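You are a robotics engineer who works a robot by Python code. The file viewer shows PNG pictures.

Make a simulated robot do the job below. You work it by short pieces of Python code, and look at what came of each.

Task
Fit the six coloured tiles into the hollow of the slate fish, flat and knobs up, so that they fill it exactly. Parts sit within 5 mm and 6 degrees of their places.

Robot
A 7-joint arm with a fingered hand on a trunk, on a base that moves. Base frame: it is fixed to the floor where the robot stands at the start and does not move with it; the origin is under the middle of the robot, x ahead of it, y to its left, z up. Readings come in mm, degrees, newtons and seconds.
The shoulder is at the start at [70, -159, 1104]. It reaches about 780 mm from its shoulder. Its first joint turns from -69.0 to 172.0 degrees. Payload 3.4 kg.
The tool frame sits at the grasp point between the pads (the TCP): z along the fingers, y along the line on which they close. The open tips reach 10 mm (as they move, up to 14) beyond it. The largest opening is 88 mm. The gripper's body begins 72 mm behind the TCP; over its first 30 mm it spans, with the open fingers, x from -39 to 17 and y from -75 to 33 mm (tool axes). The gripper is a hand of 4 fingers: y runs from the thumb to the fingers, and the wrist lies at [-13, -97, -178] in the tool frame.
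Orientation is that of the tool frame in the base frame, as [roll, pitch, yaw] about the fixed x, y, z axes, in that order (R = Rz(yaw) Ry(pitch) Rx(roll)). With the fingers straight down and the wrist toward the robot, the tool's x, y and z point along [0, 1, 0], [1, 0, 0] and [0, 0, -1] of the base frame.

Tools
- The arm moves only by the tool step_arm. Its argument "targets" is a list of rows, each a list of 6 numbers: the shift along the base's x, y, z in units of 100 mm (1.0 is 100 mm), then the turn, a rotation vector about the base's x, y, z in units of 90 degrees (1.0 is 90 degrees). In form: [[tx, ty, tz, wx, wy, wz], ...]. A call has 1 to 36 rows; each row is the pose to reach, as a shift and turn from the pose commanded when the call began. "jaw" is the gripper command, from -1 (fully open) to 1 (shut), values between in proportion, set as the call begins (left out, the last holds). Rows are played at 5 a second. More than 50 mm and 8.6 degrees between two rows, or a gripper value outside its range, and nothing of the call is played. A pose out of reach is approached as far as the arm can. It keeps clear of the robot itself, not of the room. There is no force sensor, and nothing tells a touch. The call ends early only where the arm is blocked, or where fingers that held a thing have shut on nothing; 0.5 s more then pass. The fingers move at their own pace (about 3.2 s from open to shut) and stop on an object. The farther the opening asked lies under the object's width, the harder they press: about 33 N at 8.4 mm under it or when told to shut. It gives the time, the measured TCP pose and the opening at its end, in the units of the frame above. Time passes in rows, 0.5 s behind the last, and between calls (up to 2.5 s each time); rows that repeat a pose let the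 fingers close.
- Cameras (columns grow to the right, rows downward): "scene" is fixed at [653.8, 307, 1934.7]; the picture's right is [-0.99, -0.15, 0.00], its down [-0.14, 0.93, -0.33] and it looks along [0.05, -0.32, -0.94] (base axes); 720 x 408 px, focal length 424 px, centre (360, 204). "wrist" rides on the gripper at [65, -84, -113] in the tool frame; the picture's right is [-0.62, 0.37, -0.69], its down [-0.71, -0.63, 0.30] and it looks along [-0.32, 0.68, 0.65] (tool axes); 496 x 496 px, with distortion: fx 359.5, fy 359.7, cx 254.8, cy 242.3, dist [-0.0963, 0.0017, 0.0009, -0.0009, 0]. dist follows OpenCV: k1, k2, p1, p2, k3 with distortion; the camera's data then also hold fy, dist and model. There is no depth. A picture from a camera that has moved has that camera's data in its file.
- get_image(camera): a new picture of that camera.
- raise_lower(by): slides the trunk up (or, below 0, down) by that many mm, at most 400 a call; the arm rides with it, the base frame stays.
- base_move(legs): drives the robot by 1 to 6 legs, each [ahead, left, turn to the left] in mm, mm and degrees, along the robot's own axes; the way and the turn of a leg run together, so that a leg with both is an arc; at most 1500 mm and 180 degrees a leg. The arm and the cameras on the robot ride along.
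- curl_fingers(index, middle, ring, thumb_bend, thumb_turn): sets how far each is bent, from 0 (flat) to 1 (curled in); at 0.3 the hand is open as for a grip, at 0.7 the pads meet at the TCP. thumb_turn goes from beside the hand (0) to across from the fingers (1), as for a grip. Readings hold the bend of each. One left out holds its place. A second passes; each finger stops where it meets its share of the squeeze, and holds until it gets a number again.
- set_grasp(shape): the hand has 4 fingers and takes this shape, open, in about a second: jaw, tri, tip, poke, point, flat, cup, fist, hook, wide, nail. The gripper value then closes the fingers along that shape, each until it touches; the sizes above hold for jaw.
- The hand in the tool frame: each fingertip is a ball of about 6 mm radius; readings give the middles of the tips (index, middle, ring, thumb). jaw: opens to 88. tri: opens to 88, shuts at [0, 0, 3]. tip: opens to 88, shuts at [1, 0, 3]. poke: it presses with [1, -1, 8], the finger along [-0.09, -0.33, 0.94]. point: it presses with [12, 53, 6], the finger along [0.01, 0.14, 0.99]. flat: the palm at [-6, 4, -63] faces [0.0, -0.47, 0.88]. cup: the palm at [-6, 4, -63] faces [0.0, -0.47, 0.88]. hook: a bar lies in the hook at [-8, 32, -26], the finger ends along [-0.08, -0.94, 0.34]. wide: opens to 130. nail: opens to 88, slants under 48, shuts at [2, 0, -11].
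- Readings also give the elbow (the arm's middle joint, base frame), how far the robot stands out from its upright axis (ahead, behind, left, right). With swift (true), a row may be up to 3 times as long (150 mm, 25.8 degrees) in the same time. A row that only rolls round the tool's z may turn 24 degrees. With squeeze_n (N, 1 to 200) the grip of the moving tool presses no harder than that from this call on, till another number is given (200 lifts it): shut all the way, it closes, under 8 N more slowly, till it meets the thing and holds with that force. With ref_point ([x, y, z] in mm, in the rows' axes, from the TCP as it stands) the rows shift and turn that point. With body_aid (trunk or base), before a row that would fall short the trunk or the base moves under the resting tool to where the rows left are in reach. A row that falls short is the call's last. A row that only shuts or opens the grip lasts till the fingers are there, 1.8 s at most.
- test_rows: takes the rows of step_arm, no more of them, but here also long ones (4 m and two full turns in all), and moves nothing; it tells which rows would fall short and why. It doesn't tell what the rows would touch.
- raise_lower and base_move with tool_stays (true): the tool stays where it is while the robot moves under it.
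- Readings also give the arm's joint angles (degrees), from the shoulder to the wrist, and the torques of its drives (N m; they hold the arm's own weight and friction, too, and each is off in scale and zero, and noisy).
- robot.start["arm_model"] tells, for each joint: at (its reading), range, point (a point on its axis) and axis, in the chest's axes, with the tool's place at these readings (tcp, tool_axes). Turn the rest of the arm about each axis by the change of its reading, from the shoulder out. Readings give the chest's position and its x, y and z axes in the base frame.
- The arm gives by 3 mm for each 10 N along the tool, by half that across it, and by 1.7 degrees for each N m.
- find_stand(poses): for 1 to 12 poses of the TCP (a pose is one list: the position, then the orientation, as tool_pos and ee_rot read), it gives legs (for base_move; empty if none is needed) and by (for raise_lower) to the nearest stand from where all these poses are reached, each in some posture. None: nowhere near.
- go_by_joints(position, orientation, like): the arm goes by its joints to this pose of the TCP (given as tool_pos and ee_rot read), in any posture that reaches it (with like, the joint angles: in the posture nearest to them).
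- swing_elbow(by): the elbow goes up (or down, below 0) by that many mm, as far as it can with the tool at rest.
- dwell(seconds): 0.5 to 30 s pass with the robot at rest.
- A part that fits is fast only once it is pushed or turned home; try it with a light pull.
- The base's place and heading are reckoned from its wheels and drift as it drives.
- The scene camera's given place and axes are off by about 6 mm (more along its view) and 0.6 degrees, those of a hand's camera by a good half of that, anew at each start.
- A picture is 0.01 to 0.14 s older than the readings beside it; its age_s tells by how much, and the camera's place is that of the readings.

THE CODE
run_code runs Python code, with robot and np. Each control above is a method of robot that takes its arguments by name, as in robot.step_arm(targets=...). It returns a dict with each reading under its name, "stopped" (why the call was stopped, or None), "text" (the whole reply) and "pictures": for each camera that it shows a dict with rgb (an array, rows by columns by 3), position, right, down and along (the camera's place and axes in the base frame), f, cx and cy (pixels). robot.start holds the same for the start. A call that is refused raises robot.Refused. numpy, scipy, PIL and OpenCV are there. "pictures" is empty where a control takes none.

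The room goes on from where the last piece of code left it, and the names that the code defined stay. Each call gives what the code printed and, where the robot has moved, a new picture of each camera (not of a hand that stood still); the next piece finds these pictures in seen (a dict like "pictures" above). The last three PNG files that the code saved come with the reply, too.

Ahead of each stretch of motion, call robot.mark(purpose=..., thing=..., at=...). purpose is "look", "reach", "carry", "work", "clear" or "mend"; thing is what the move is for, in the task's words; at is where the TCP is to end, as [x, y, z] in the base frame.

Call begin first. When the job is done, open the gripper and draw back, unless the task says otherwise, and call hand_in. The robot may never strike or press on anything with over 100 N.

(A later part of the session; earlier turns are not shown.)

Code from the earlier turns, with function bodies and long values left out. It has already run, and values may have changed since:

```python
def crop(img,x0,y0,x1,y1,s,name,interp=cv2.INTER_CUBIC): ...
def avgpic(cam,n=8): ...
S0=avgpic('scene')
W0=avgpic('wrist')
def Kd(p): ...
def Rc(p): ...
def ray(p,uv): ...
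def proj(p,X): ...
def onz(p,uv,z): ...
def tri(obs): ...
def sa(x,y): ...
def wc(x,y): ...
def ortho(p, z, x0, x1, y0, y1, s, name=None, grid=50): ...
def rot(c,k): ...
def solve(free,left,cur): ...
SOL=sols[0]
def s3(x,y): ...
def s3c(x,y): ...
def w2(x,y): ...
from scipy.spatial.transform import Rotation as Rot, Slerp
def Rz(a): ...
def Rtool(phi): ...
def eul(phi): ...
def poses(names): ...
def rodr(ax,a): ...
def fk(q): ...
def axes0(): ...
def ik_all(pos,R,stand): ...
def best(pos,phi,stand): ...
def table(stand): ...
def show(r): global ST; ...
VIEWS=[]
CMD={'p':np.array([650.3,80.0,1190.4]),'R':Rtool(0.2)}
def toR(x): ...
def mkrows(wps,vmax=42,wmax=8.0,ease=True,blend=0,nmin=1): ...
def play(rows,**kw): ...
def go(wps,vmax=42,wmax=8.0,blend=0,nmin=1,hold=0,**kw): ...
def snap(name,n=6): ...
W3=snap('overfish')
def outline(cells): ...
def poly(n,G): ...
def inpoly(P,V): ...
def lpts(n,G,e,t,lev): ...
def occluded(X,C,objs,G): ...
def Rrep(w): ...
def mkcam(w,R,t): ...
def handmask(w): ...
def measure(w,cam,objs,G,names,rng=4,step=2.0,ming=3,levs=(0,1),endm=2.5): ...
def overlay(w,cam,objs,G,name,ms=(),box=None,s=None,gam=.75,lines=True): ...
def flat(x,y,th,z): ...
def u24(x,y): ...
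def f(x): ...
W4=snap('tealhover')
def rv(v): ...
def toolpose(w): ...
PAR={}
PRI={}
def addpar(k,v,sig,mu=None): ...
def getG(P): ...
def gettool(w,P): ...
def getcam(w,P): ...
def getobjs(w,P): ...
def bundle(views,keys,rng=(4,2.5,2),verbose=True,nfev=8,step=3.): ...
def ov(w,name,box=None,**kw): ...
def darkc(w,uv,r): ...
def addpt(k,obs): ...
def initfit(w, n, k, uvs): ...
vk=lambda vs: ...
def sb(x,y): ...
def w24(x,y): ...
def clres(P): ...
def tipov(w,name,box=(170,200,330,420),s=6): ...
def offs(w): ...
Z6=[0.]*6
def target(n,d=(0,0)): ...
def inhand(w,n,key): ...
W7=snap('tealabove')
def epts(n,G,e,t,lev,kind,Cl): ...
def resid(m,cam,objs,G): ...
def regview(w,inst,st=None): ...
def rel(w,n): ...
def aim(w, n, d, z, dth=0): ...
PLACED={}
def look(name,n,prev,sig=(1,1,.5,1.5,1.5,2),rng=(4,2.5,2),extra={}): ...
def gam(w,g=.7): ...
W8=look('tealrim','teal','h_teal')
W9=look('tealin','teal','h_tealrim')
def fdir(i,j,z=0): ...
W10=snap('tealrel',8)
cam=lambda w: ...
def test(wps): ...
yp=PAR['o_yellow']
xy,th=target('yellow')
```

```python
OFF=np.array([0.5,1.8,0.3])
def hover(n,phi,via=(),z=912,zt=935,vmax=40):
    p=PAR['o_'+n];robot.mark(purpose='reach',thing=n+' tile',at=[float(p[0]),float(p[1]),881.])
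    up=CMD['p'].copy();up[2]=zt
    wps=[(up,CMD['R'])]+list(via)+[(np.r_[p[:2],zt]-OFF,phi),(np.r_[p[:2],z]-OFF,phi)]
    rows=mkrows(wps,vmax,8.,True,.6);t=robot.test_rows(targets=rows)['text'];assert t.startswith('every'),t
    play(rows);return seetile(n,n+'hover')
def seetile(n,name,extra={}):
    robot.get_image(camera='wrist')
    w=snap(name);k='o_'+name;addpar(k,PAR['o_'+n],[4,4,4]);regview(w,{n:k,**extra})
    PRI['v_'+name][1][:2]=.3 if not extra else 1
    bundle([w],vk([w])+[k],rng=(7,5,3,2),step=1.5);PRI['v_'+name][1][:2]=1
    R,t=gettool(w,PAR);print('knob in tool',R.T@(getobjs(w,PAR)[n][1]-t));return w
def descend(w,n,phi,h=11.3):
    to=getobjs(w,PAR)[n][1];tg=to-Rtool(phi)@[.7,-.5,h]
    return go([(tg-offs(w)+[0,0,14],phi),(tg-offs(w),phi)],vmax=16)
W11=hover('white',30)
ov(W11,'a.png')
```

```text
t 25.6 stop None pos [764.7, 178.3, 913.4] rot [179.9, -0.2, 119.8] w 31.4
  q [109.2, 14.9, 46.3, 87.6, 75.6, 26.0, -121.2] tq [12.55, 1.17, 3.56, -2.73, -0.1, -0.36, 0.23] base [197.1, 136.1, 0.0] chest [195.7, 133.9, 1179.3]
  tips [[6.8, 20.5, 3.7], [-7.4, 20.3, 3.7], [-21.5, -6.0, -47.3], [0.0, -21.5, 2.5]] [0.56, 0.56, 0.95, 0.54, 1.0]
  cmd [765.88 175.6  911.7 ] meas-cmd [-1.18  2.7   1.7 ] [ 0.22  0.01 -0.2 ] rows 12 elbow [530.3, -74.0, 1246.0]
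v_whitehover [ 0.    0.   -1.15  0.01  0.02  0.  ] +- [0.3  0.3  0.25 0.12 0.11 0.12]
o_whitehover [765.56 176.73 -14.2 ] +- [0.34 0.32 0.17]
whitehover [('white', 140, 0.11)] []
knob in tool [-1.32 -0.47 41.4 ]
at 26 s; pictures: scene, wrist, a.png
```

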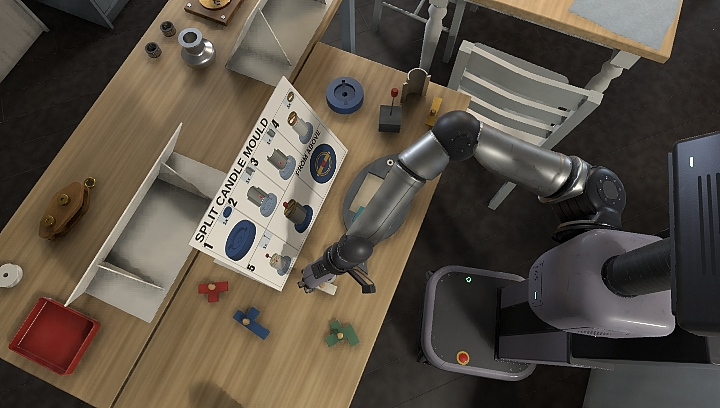

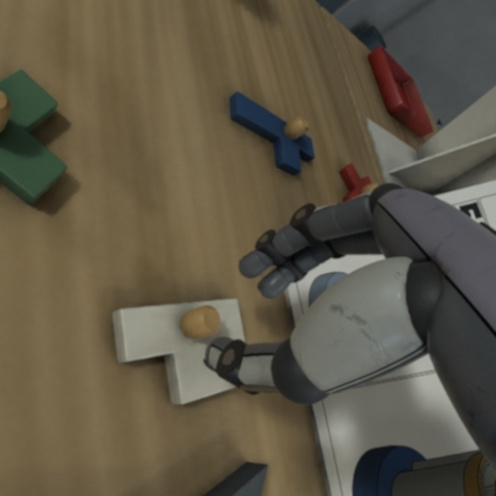

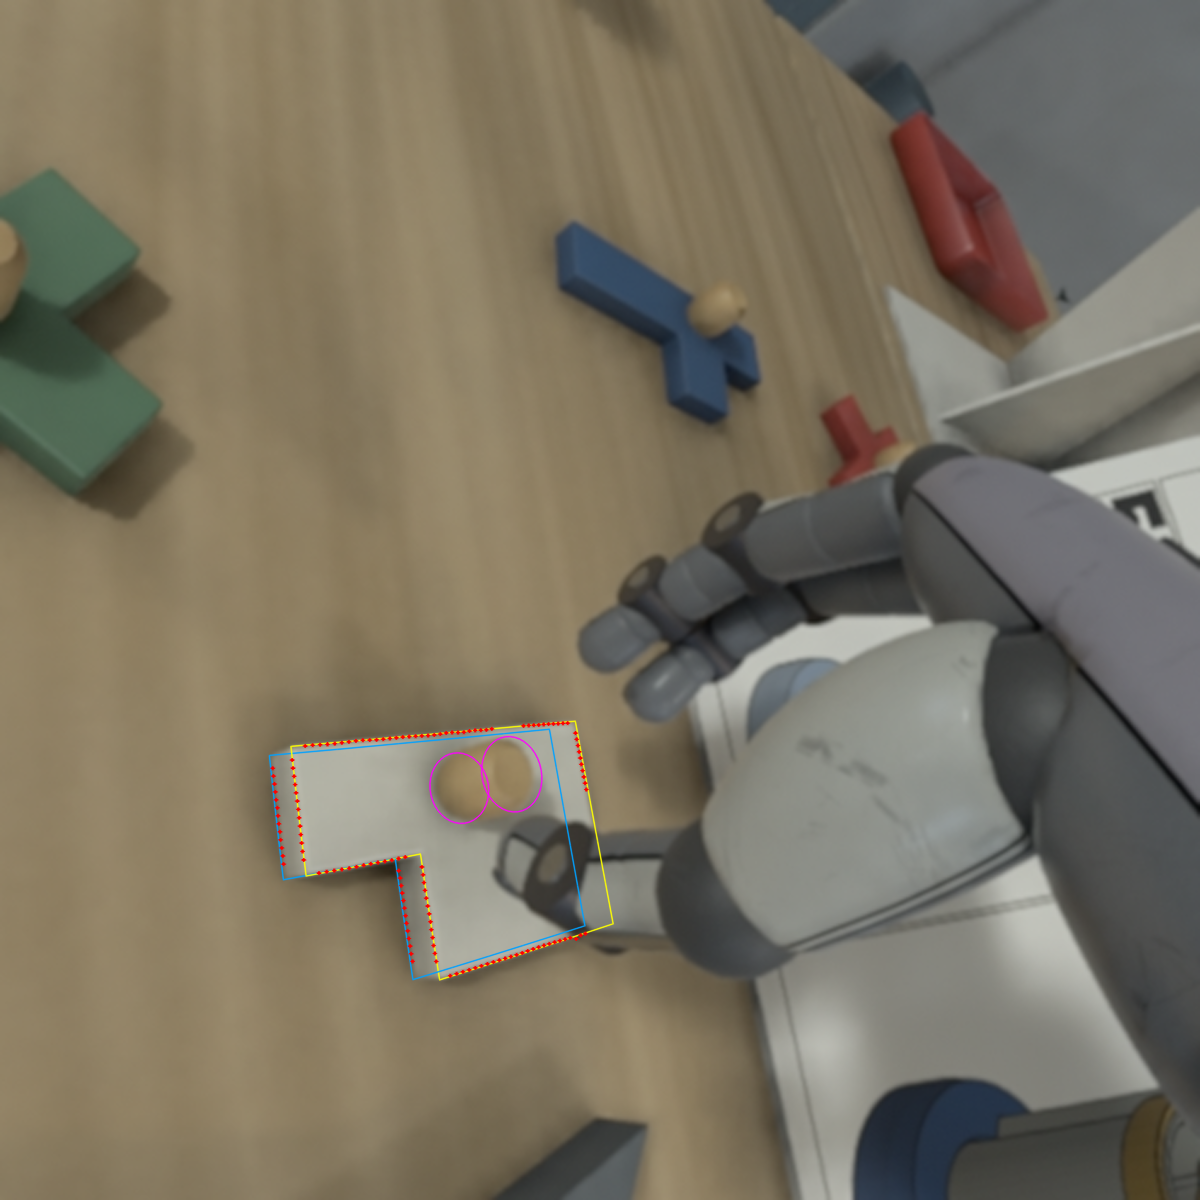

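```python
def grip(w,n,phi,h=11.3,sq=12):
    descend(w,n,phi,h);PAR['o_'+n+'_first']=PAR['o_'+n].copy()
    robot.get_image(camera='wrist')
    w1=snap(n+'pre');k='o_'+n+'pre';addpar(k,PAR[w['inst'][n]],[4,4,4]);regview(w1,{n:k});bundle([w1],vk([w1])+[k],rng=(5,3,2),step=1.5)
    R,t=gettool(w1,PAR);kt=R.T@(getobjs(w1,PAR)[n][1]-t);print('knob in tool',kt)
    m=w1['ms'][0];good=np.mean(np.abs(resid(m,getcam(w1,PAR),getobjs(w1,PAR),getG(PAR)))<.6)
    assert np.hypot(kt[0]-.7,kt[1]+.5)<2.5 and len(m['t'])>40 and good>.7,(kt,good)
    play([Z6],jaw=1,squeeze_n=sq)
    w2=snap(n+'grip');k='h_'+n+'grip';inhand(w1,n,k);regview(w2,{n:k});bundle([w2],[k],rng=(6,4,2.5,2),step=1.5)
    return w1,w2
W12,W13=grip(W11,'white',30,11.)
ov(W12,'a.png',(100,200,360,460));ov(W13,'b.png',(100,200,360,460))
```

```text
t 26.4 stop None pos [765.3, 174.9, 882.8] rot [179.9, -0.3, 119.7] w 31.4
  q [105.3, 13.9, 45.1, 85.4, 70.0, 24.2, -117.0] tq [12.71, 0.4, 3.53, -2.97, -0.14, -0.33, 0.24] base [197.1, 136.1, 0.0] chest [195.9, 133.8, 1179.3]
  tips [[6.8, 20.5, 3.7], [-7.4, 20.3, 3.7], [-21.5, -6.0, -47.3], [0.0, -21.5, 2.5]] [0.56, 0.56, 0.95, 0.54, 1.0]
  cmd [766.9  174.09 881.3 ] meas-cmd [-1.6   0.81  1.5 ] [ 0.31  0.06 -0.3 ] rows 2 elbow [536.0, -69.4, 1230.5]
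v_whitepre [-0.03  0.06 -1.25  0.    0.02 -0.  ] +- [0.97 0.97 0.23 0.12 0.11 0.12]
o_whitepre [766.08 175.83 -14.17] +- [0.98 0.97 0.22]
whitepre [('white', 87, 0.11)] []
knob in tool [ 0.97  0.14 11.43]
t 28.2 stop None pos [765.1, 175.0, 883.1] rot [179.8, -0.3, 119.7] w 4.1
  q [105.3, 14.0, 45.1, 85.4, 69.9, 24.2, -116.9] tq [13.03, 1.09, 3.51, -2.64, -0.11, -0.21, 0.23] base [197.1, 136.1, 0.0] chest [195.6, 133.8, 1179.3]
  tips [[8.5, 8.5, 3.6], [-6.9, 5.5, 2.8], [-20.5, -6.5, -50.0], [-1.6, -12.2, 3.4]] [0.65, 0.7, 0.98, 0.66, 1.0]
  cmd [766.9  174.09 881.3 ] meas-cmd [-1.8   0.91  1.8 ] [ 0.36 -0.02 -0.3 ] rows 1 elbow [534.9, -72.6, 1232.6]
h_whitegrip [  0.99  -1.48  10.43  -2.04  -1.44 -39.4 ] +- [0.27 0.27 0.54 0.81 0.66 0.42]
whitegrip [('white', 67, 0.5)] []
at 28 s; pictures: scene, wrist, a.png, b.png
```

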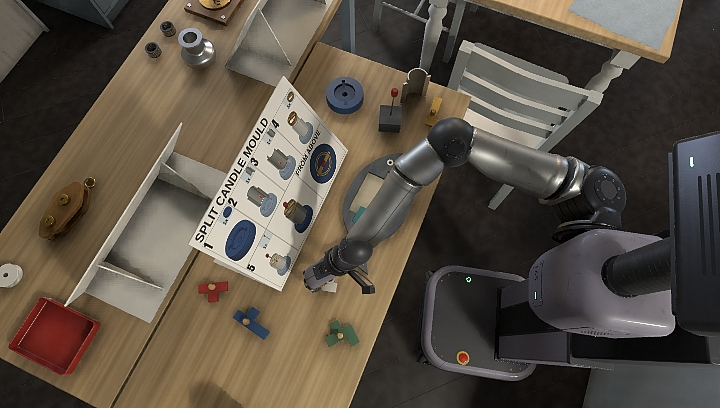

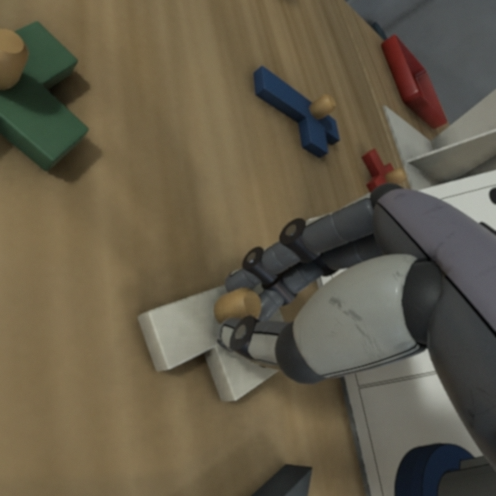

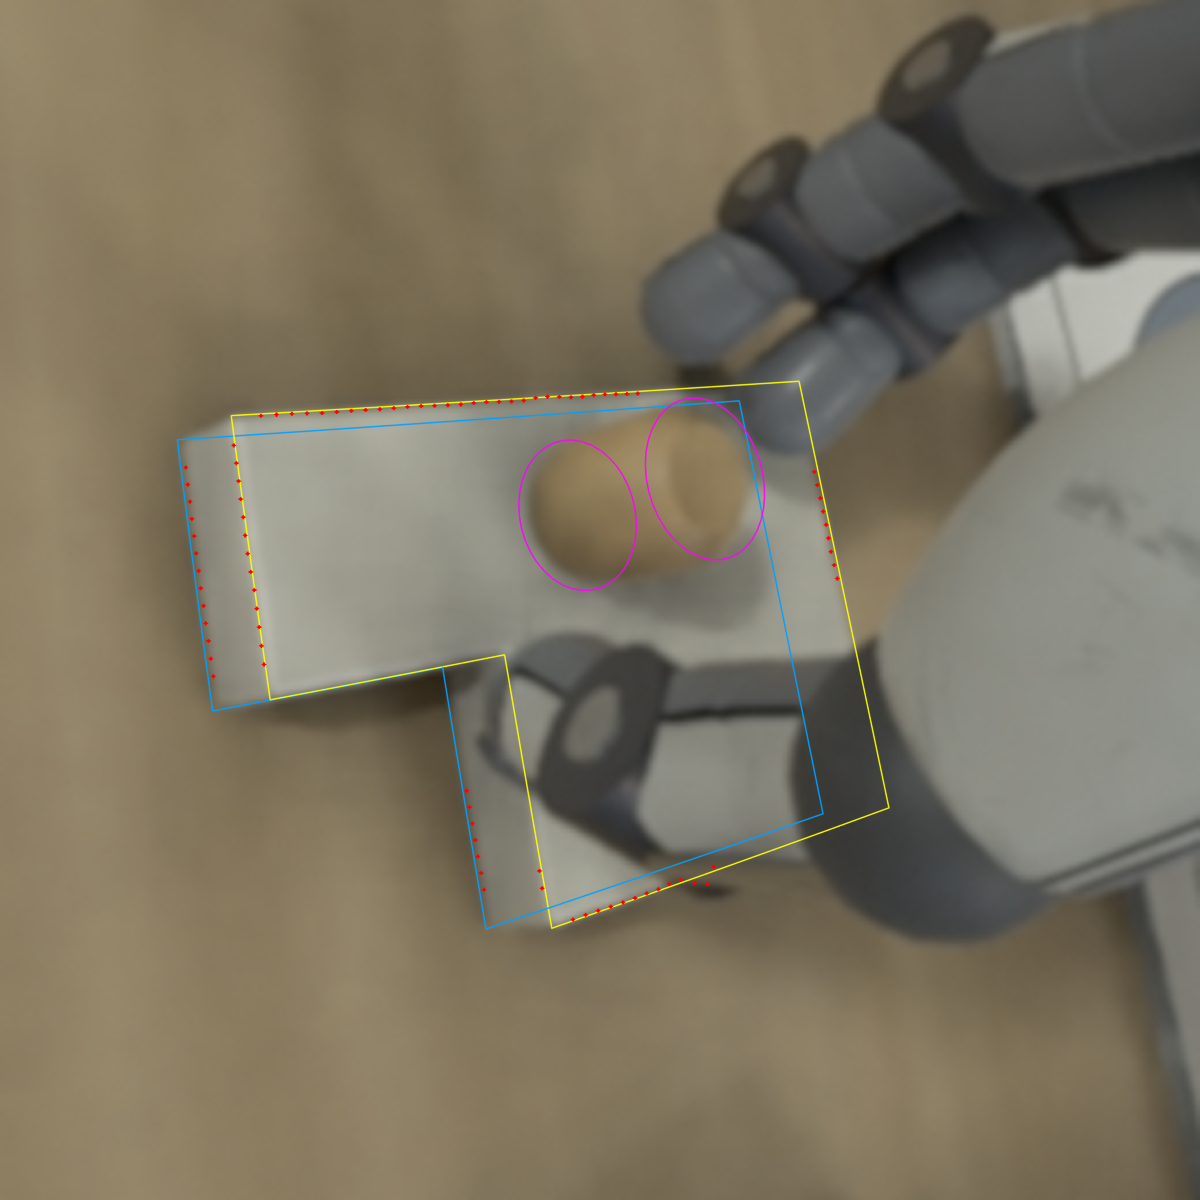

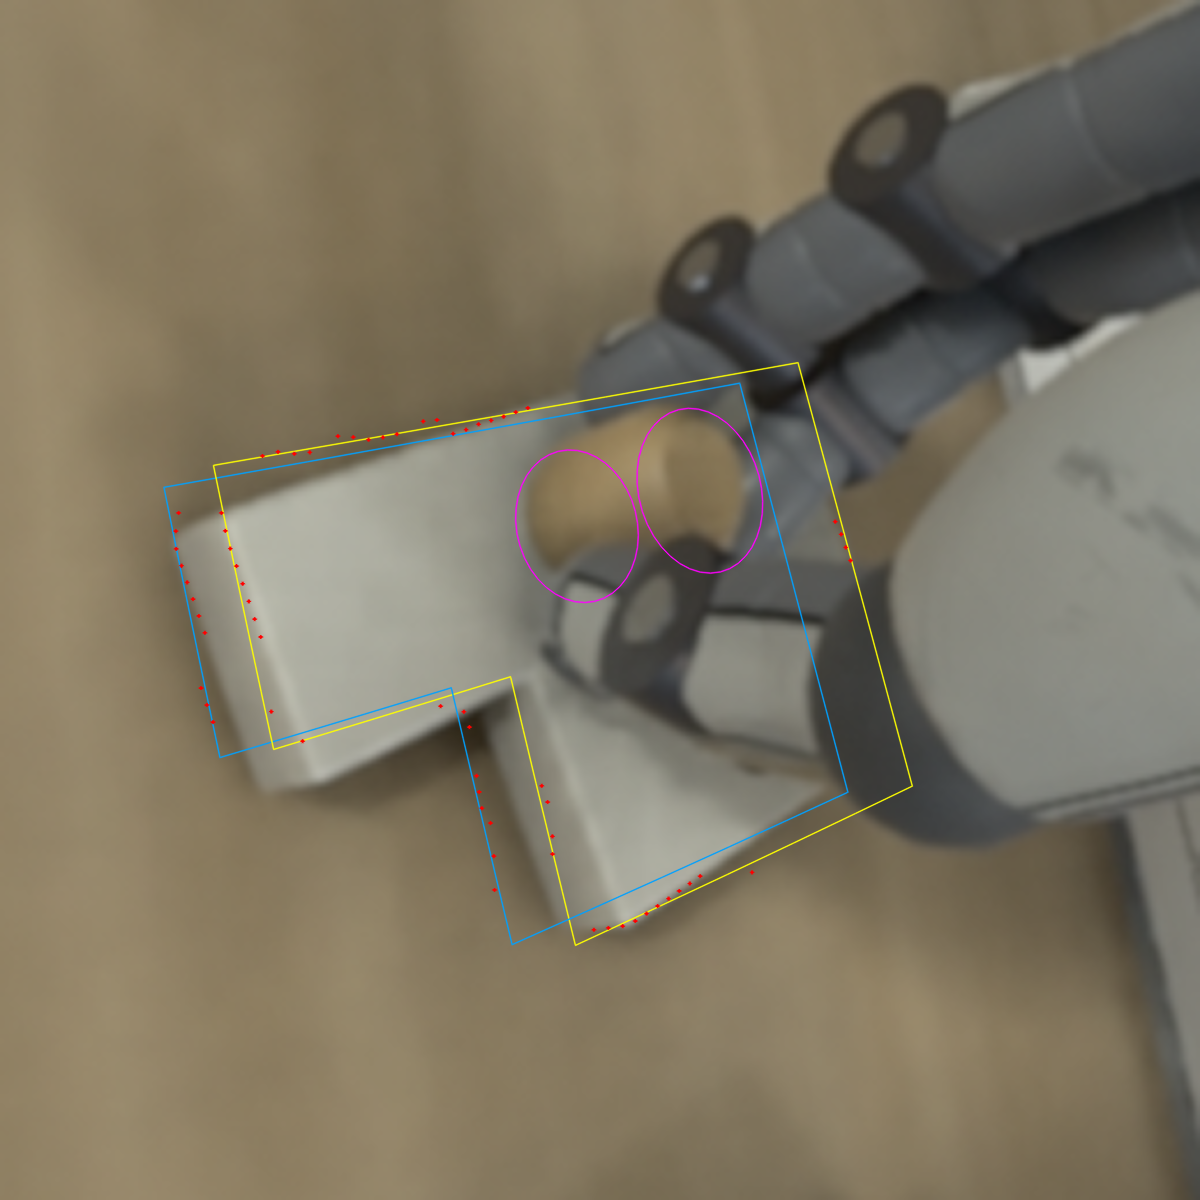

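```python
def score(w,n):
    c=getcam(w,PAR);o=getobjs(w,PAR);g=getG(PAR);ms=measure(w,c,o,g,[n],rng=2,step=1.5)
    return 0 if not ms else float(np.sum(np.exp(-(resid(ms[0],c,o,g)/.6)**2)))
def refit(w,n,base,angs=range(-24,25,4),sig=(2,2,.5,1.5,1.5,8)):
    k=w['inst'][n];base=np.array(base);res=[];use=w.pop('use',None);w['use']=[n]
    for a in angs:
        v=base.copy();v[5]+=a;addpar(k,v,sig);bundle([w],[k],rng=(6,3,2),step=2,verbose=False,nfev=5);res.append((score(w,n),a,PAR[k].copy()))
    res.sort(key=lambda r:-r[0]);v=base.copy();v[5]=res[0][2][5];addpar(k,res[0][2],sig,v);bundle([w],[k],rng=(3,2),step=1.5)
    w.pop('use')
    if use:w['use']=use
    print([(round(r[0]),r[1]) for r in res[:4]])
refit(W13,'white',PRI['h_whitegrip'][0])
ov(W13,'b.png',(100,200,360,460))
```

```text
h_whitegrip [  1.03  -0.66  10.98  -1.7    0.88 -32.24] +- [0.16 0.15 0.31 0.41 0.42 0.2 ]
whitegrip [('white', 94, 0.15)] []
[(82, 12), (82, 16), (82, 8), (51, 20)]
at 28 s; pictures: b.png
```

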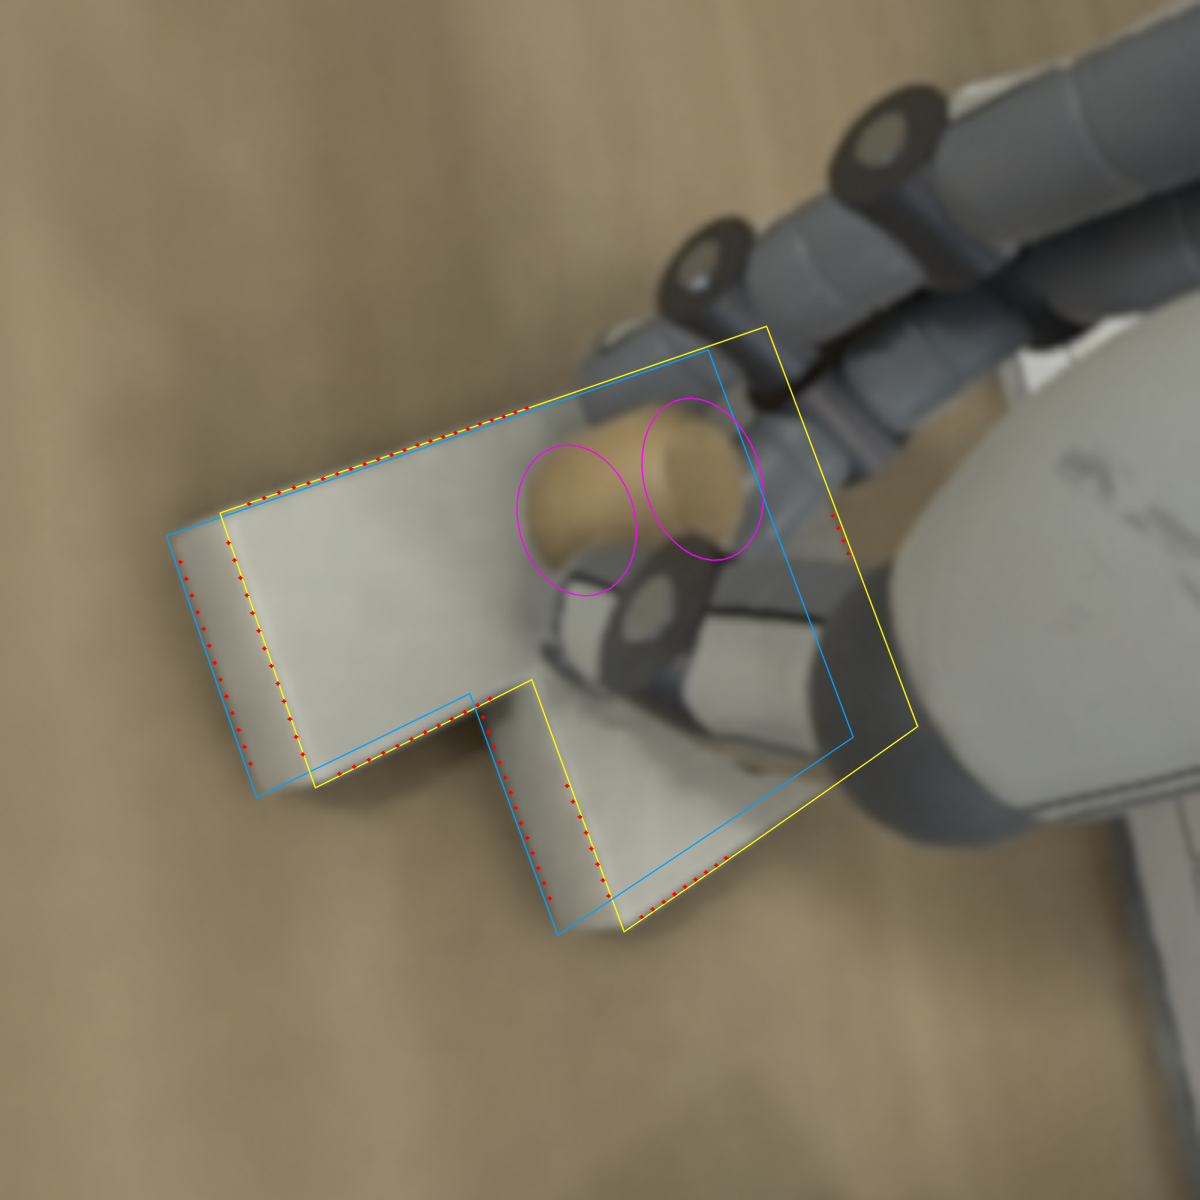

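```python
def wrap(a): return (a+180)%360-180
def carry(n,key,phi0,turn,via=(),d=(0,0),zb=885.5,zt=938,vmax=35,dry=False):
    h=PAR[key];xy,th=target(n,np.array(d));phi=phi0+turn+wrap(th-h[5]-phi0-turn)
    tg=np.r_[xy,zb+10]-Rtool(phi)@h[:3]-OFF
    up=CMD['p'].copy();up[2]=zt
    pts=[up]+[np.array(v,float) for v in via]+[np.r_[tg[:2],zt]]
    if len(pts)==2:pts.insert(1,(pts[0]+pts[1])/2)
    s=np.r_[0,np.cumsum(np.linalg.norm(np.diff(pts,axis=0),axis=1))];s/=s[-1]
    wps=[(p,phi0+(phi-phi0)*a) for p,a in zip(pts,s)]+[(tg,phi)]
    rows=mkrows(wps,vmax,8.2,True,.7);t=robot.test_rows(targets=rows[-36:])['text'];print('phi',phi,len(rows),t.split('fingertips')[0])
    if dry:return rows
    assert t.startswith('every') and len(rows)<=36
    robot.mark(purpose='carry',thing=n+' tile',at=[float(xy[0]),float(xy[1]),891.])
    play(rows);robot.get_image(camera='wrist')
    name=n+'above';w=snap(name,8);k='h_'+name;addpar(k,h,1);regview(w,{n:k,'fish':'o_fish',**PLACED})
    PAR['v_'+name][:3]=[.8,1.2,-.2];w['use']=['fish']+list(PLACED);bundle([w],vk([w]),rng=(6,4,2.5),step=1.5,verbose=False);w.pop('use')
    refit(w,n,h,range(-8,9,4),(1,1,.5,2.5,2.5,4));bundle([w],vk([w])+[k]+list(PLACED.values()),rng=(2.5,2),step=1.5);rel(w,n)
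    return w
addpar('f_teal',PAR['f_teal'],[.3,.3,.4])
W14=carry('white','h_whitegrip',30,-105,d=(0,-2))
ov(W14,'a.png',(90,150,420,490));crop(gam(W14),90,150,420,490,3.5,'b.png')
```

```text
phi -75.45391945694064 17 every row is in reach

t 32.1 stop None pos [663.1, -47.0, 907.6] rot [179.7, 0.1, 14.4] w 3.1
  q [116.9, 29.3, 38.6, 109.2, 80.8, 79.8, -29.9] tq [10.8, -1.02, 3.12, -2.22, -0.23, 0.32, 0.25] base [197.1, 136.1, 0.0] chest [195.6, 133.5, 1179.1]
  tips [[8.1, 10.7, 4.1], [-7.8, 5.1, 2.6], [-22.4, -3.2, -54.8], [-0.5, -11.3, 2.1]] [0.65, 0.7, 1.0, 0.66, 1.0]
  cmd [663.71 -48.   906.18] meas-cmd [-0.61  1.    1.42] [-0.32  0.02 -0.15] rows 17 elbow [499.9, -144.6, 1273.7]
h_whiteabove [  1.81  -0.56  10.86  -1.05   3.12 -39.28] +- [0.17 0.15 0.31 0.41 0.72 0.2 ]
whiteabove [('white', 92, 0.16)] []
[(77, -4), (77, -8), (56, 0), (17, 4)]
v_whiteabove [ 1.13  1.34 -0.47 -0.02  0.06  0.1 ] +- [0.08 0.05 0.06 0.06 0.09 0.04]
h_whiteabove [  1.82  -0.57  10.86  -1.06   3.12 -39.28] +- [0.17 0.15 0.31 0.41 0.72 0.2 ]
f_teal [-0.67  0.53  0.05] +- [0.07 0.07 0.12]
whiteabove [('white', 93, 0.17), ('fish', 362, 0.23), ('teal', 150, 0.1)] []
white bottom offset in fish frame [ 0.6  -2.15  8.3 ] rot [ 1.64  2.59 -7.18]
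at 32 s; pictures: scene, wrist, a.png, b.png
```

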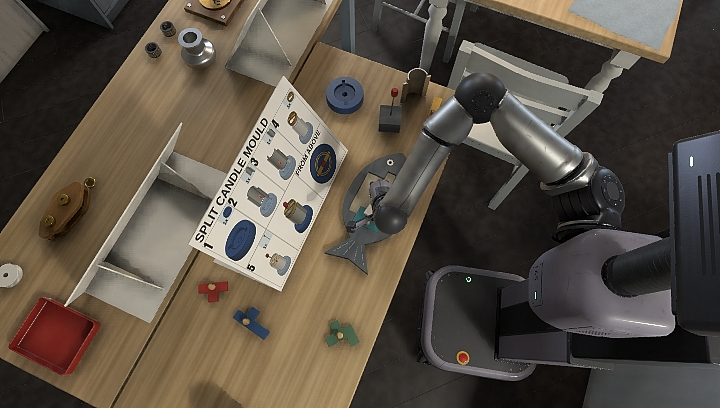

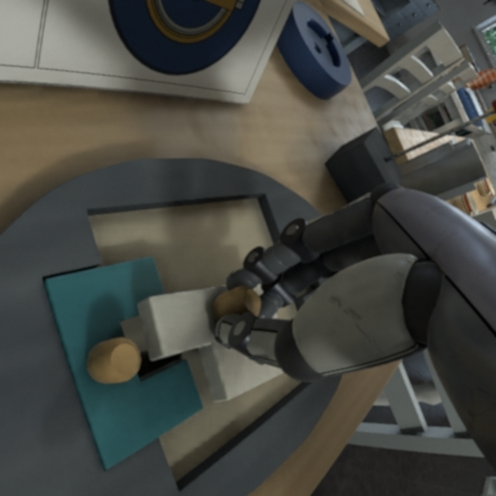

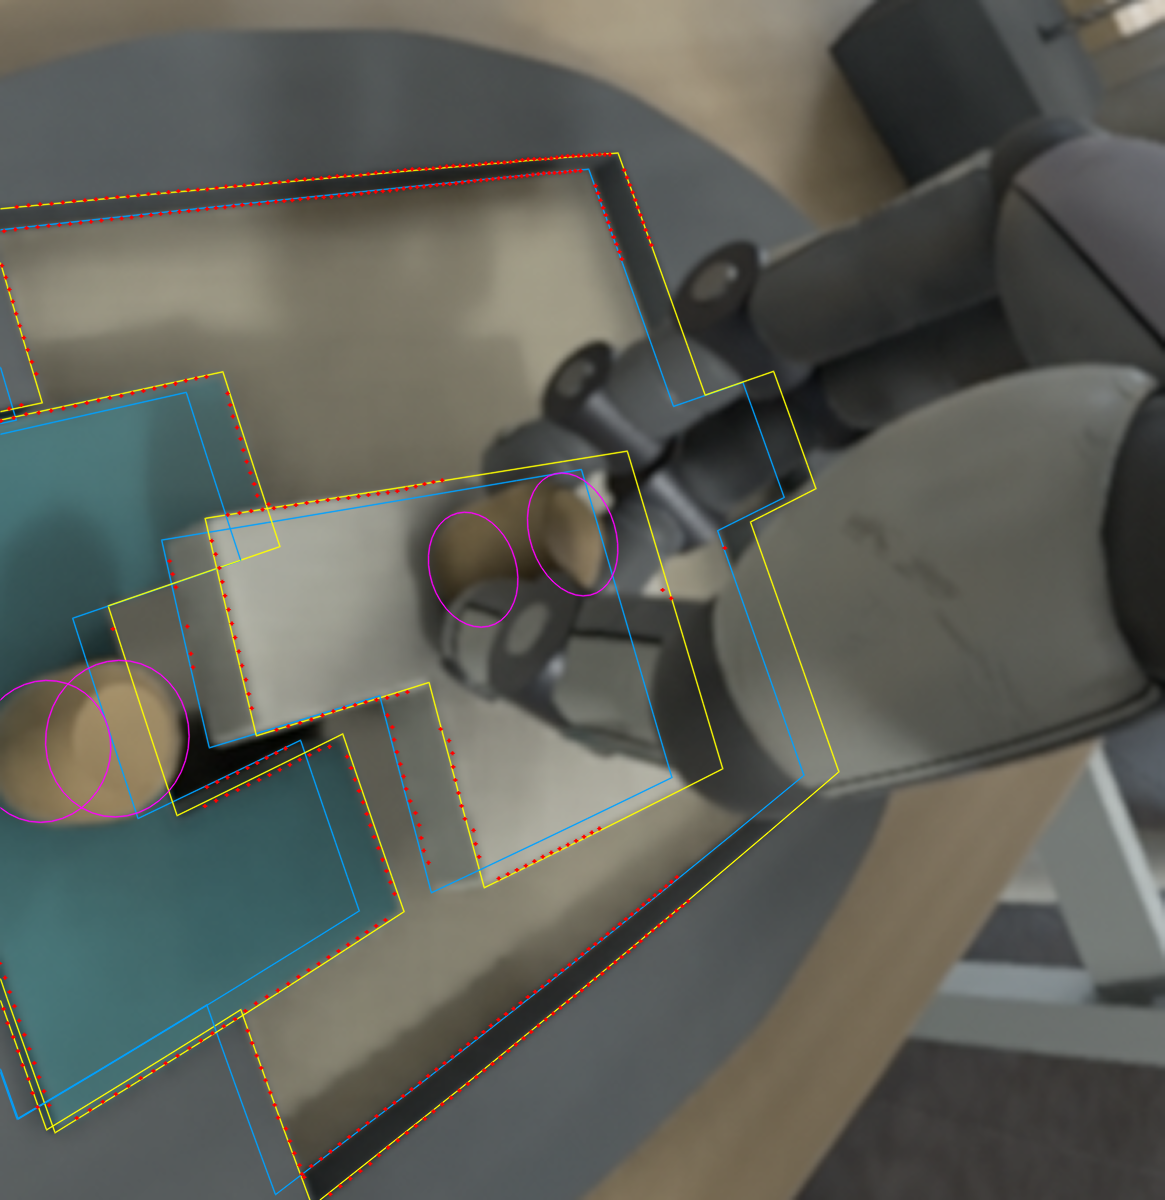

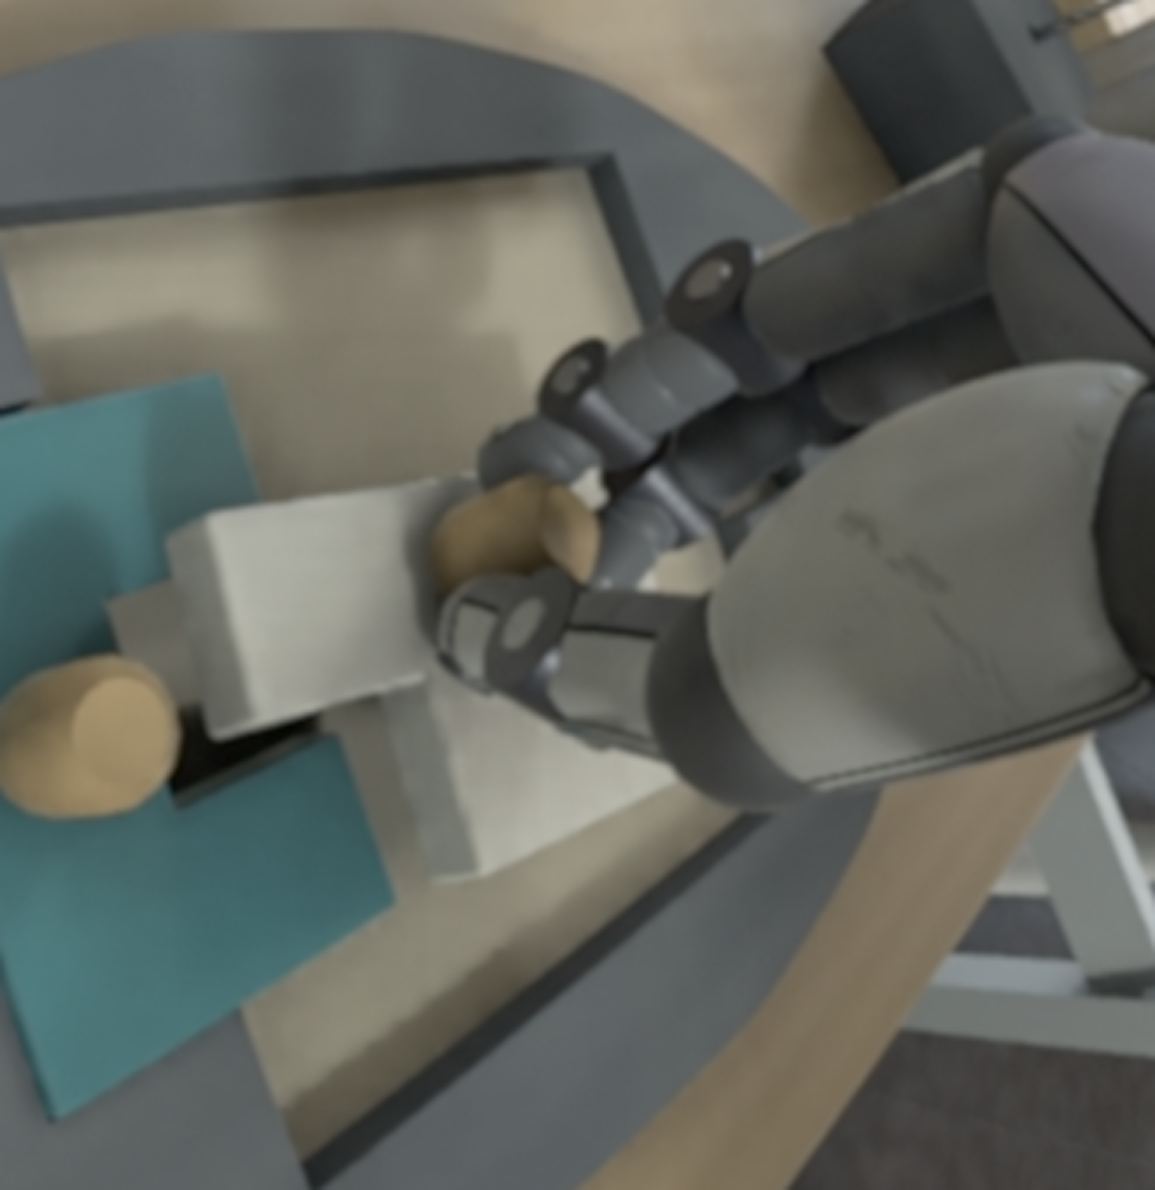

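```python
r=go([aim(W14,'white',(-.5,-1.5),3.0)],nmin=2,wmax=5)
W15=look('whiterim','white','h_whiteabove')
ov(W15,'a.png',(60,190,360,490))
```

```text
t 33.1 stop None pos [660.9, -45.8, 901.0] rot [177.1, -1.0, 21.3] w 3.1
  q [117.3, 28.3, 36.6, 113.0, 74.4, 78.4, -29.1] tq [10.68, -1.02, 2.97, -1.86, -0.19, 0.35, 0.23] base [197.1, 136.1, 0.0] chest [195.6, 133.5, 1179.1]
  tips [[7.2, 9.2, 4.1], [-6.8, 5.5, 2.6], [-22.4, -3.2, -54.8], [-0.5, -11.3, 2.1]] [0.65, 0.71, 1.0, 0.66, 1.0]
  cmd [662.29 -46.4  900.87] meas-cmd [-1.39  0.6   0.13] [-0.1   0.11 -0.46] rows 2 elbow [503.4, -138.9, 1274.8]
v_whiterim [ 1.7   1.72 -0.4  -0.07  0.17  0.03] +- [0.09 0.04 0.06 0.07 0.09 0.05]
h_whiterim [  2.19  -0.96  10.67  -0.71   3.63 -37.01] +- [0.2  0.16 0.3  0.48 0.59 0.22]
f_teal [-0.47  0.48  0.02] +- [0.08 0.07 0.12]
whiterim [('white', 84, 0.16), ('fish', 346, 0.21), ('teal', 145, 0.14)] []
white bottom offset in fish frame [-1.28 -0.39  3.37] rot [0.62 0.31 2.08]
at 33 s; pictures: scene, wrist, a.png
```

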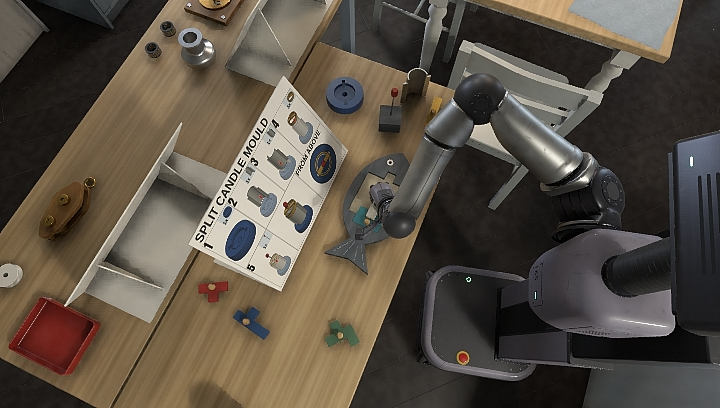

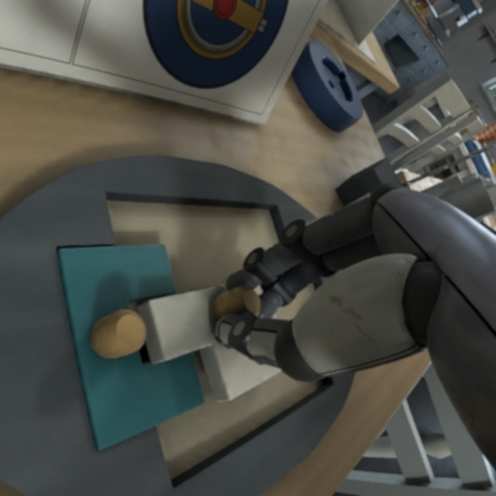

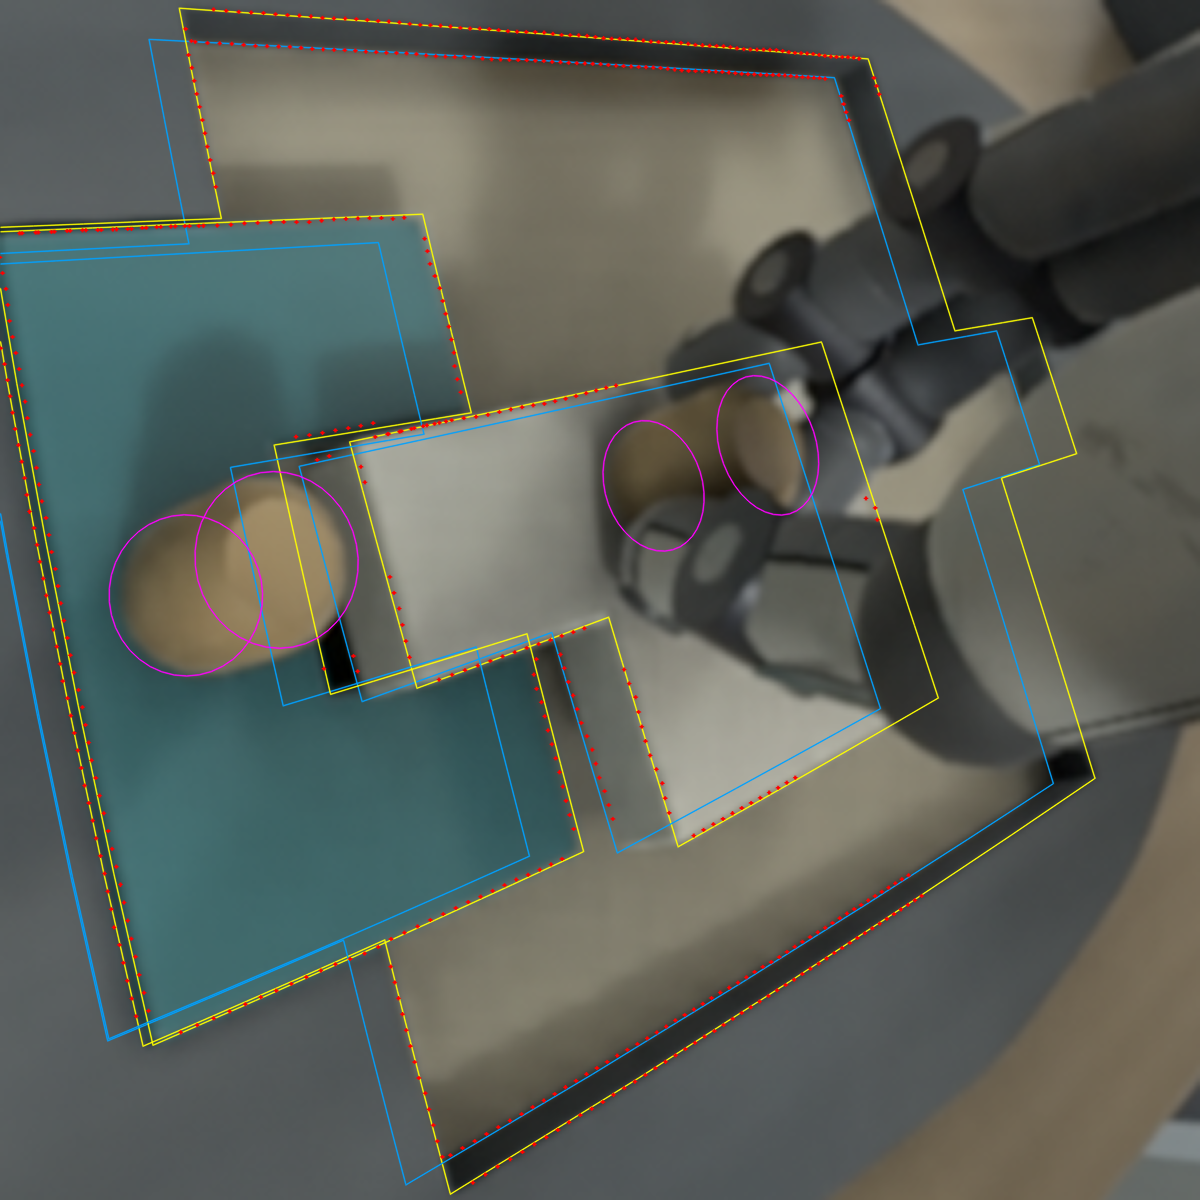

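```python
a1=aim(W15,'white',(-.4,-1.),2.8);a2=aim(W15,'white',(-.4,-1.),-1.0)
def rowto(a): return [float(v) for v in(*((a[0]-CMD['p'])/100),*(np.degrees(Rot.from_matrix(a[1]@CMD['R'].T).as_rotvec())/90))]
r=play([rowto(a1),rowto(((a1[0]*2+a2[0])/3,a2[1])),rowto(a2)])
W16=look('whiteent','white','h_whiterim')
ov(W16,'a.png',(60,190,360,490))
```

```text
t 34.3 stop None pos [662.3, -45.8, 896.3] rot [176.7, -1.0, 19.5] w 1.9
  q [116.1, 27.4, 36.8, 111.6, 75.3, 78.9, -27.9] tq [10.79, -0.9, 2.99, -1.72, -0.17, 0.32, 0.23] base [197.1, 136.1, 0.0] chest [195.6, 133.5, 1179.1]
  tips [[8.1, 9.5, 4.7], [-6.8, 5.5, 2.6], [-22.4, -3.2, -54.8], [-0.5, -11.3, 2.1]] [0.65, 0.7, 1.0, 0.67, 1.0]
  cmd [662.86 -46.93 896.51] meas-cmd [-0.56  1.13 -0.21] [ 0.22  0.08 -0.19] rows 3 elbow [504.2, -136.8, 1270.7]
v_whiteent [ 0.51  1.33  0.07 -0.06  0.19  0.04] +- [0.08 0.04 0.06 0.06 0.09 0.05]
h_whiteent [  2.21  -1.11  10.74   0.62   3.13 -35.63] +- [0.28 0.25 0.32 0.74 0.61 0.27]
f_teal [-0.53  0.52 -0.01] +- [0.08 0.07 0.12]
whiteent [('white', 64, 0.11), ('fish', 343, 0.21), ('teal', 141, 0.15)] []
white bottom offset in fish frame [-0.27 -0.51 -1.49] rot [ 0.65 -1.23  1.67]
at 34 s; pictures: scene, wrist, a.png
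```

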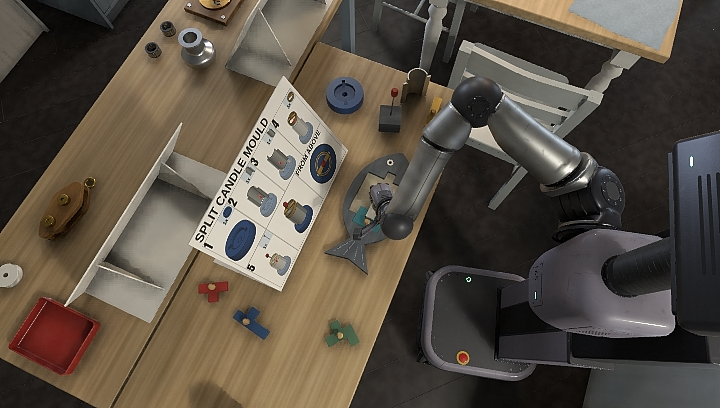

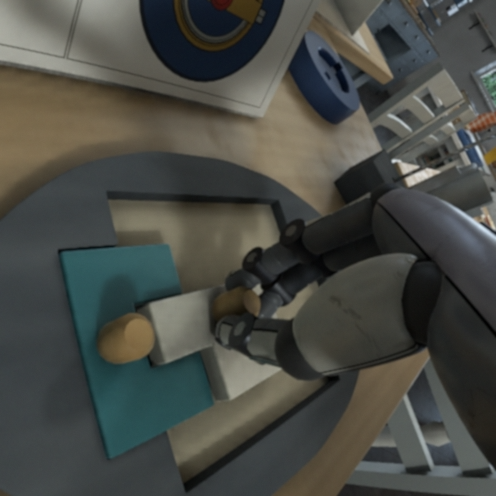

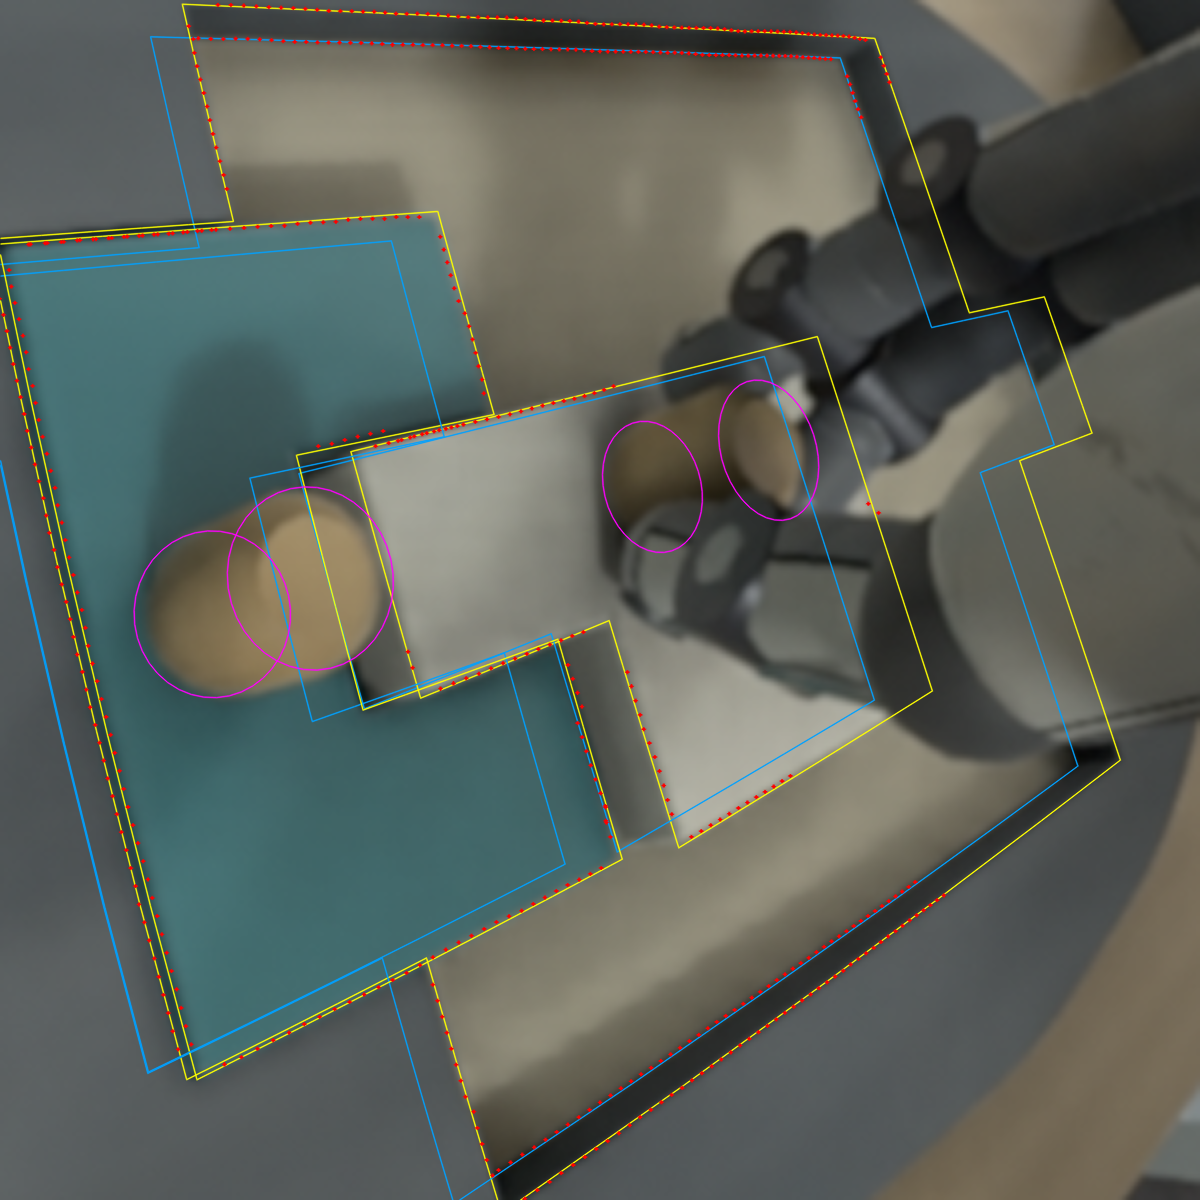

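```python
def release(n,prevw,jaw=.3):
    robot.mark(purpose='clear',thing=n+' tile',at=[float(CMD['p'][0]),float(CMD['p'][1]),935.])
    play([Z6],jaw=jaw);b,a=rel(prevw,n)
    w=snap(n+'rel',8);addpar('f_'+n,[b[0],b[1],a[2]],[1.5,1.5,2]);PLACED[n]='f_'+n;regview(w,{'fish':'o_fish',**PLACED});PAR['v_'+w['name']]=PAR['v_'+prevw['name']].copy()
    bundle([w],vk([w])+list(PLACED.values()),rng=(4,2.5,2),step=1.5)
    for k in PLACED.values():addpar(k,PAR[k],[.4,.4,.5])
    return w
r=go([aim(W16,'white',(0,0.),-6),aim(W16,'white',(0.2,.9),-8.2)],vmax=4)
W17=look('whitein','white','h_whiteent')
b,a=rel(W17,'white')
if b[2]<-7.0 and np.abs(a).max()<3:
    W18=release('white',W17);ov(W18,'b.png',(60,170,380,490))
ov(W17,'a.png',(60,170,380,490))
```

```text
t 35.0 stop None pos [663.7, -44.2, 891.6] rot [176.5, 0.4, 17.9] w 3.3
  q [114.5, 26.0, 37.2, 109.0, 77.2, 79.7, -28.3] tq [10.41, -0.76, 3.0, -2.23, -0.1, 0.17, 0.24] base [197.1, 136.1, 0.0] chest [195.6, 133.7, 1179.1]
  tips [[9.0, 9.2, 3.7], [-6.8, 5.5, 2.6], [-22.4, -3.2, -54.8], [-0.5, -11.3, 2.1]] [0.65, 0.7, 1.0, 0.66, 1.0]
  cmd [664.19 -45.58 889.85] meas-cmd [-0.49  1.38  1.75] [-0.18 -0.03 -0.12] rows 2 elbow [509.1, -132.6, 1262.2]
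v_whitein [ 1.49  0.93 -0.65 -0.12  0.04  0.1 ] +- [0.07 0.05 0.05 0.06 0.09 0.04]
h_whitein [  2.14  -0.8   10.73   0.64   2.95 -32.36] +- [0.32 0.31 0.34 0.82 0.52 0.33]
f_teal [-0.62  0.37  0.1 ] +- [0.08 0.08 0.13]
whitein [('white', 58, 0.07), ('fish', 337, 0.23), ('teal', 129, 0.27)] []
white bottom offset in fish frame [ 0.69  0.41 -7.24] rot [-0.45 -0.51  3.35]
white bottom offset in fish frame [ 0.69  0.41 -7.24] rot [-0.45 -0.51  3.35]
at 35 s; pictures: scene, wrist, a.png
```

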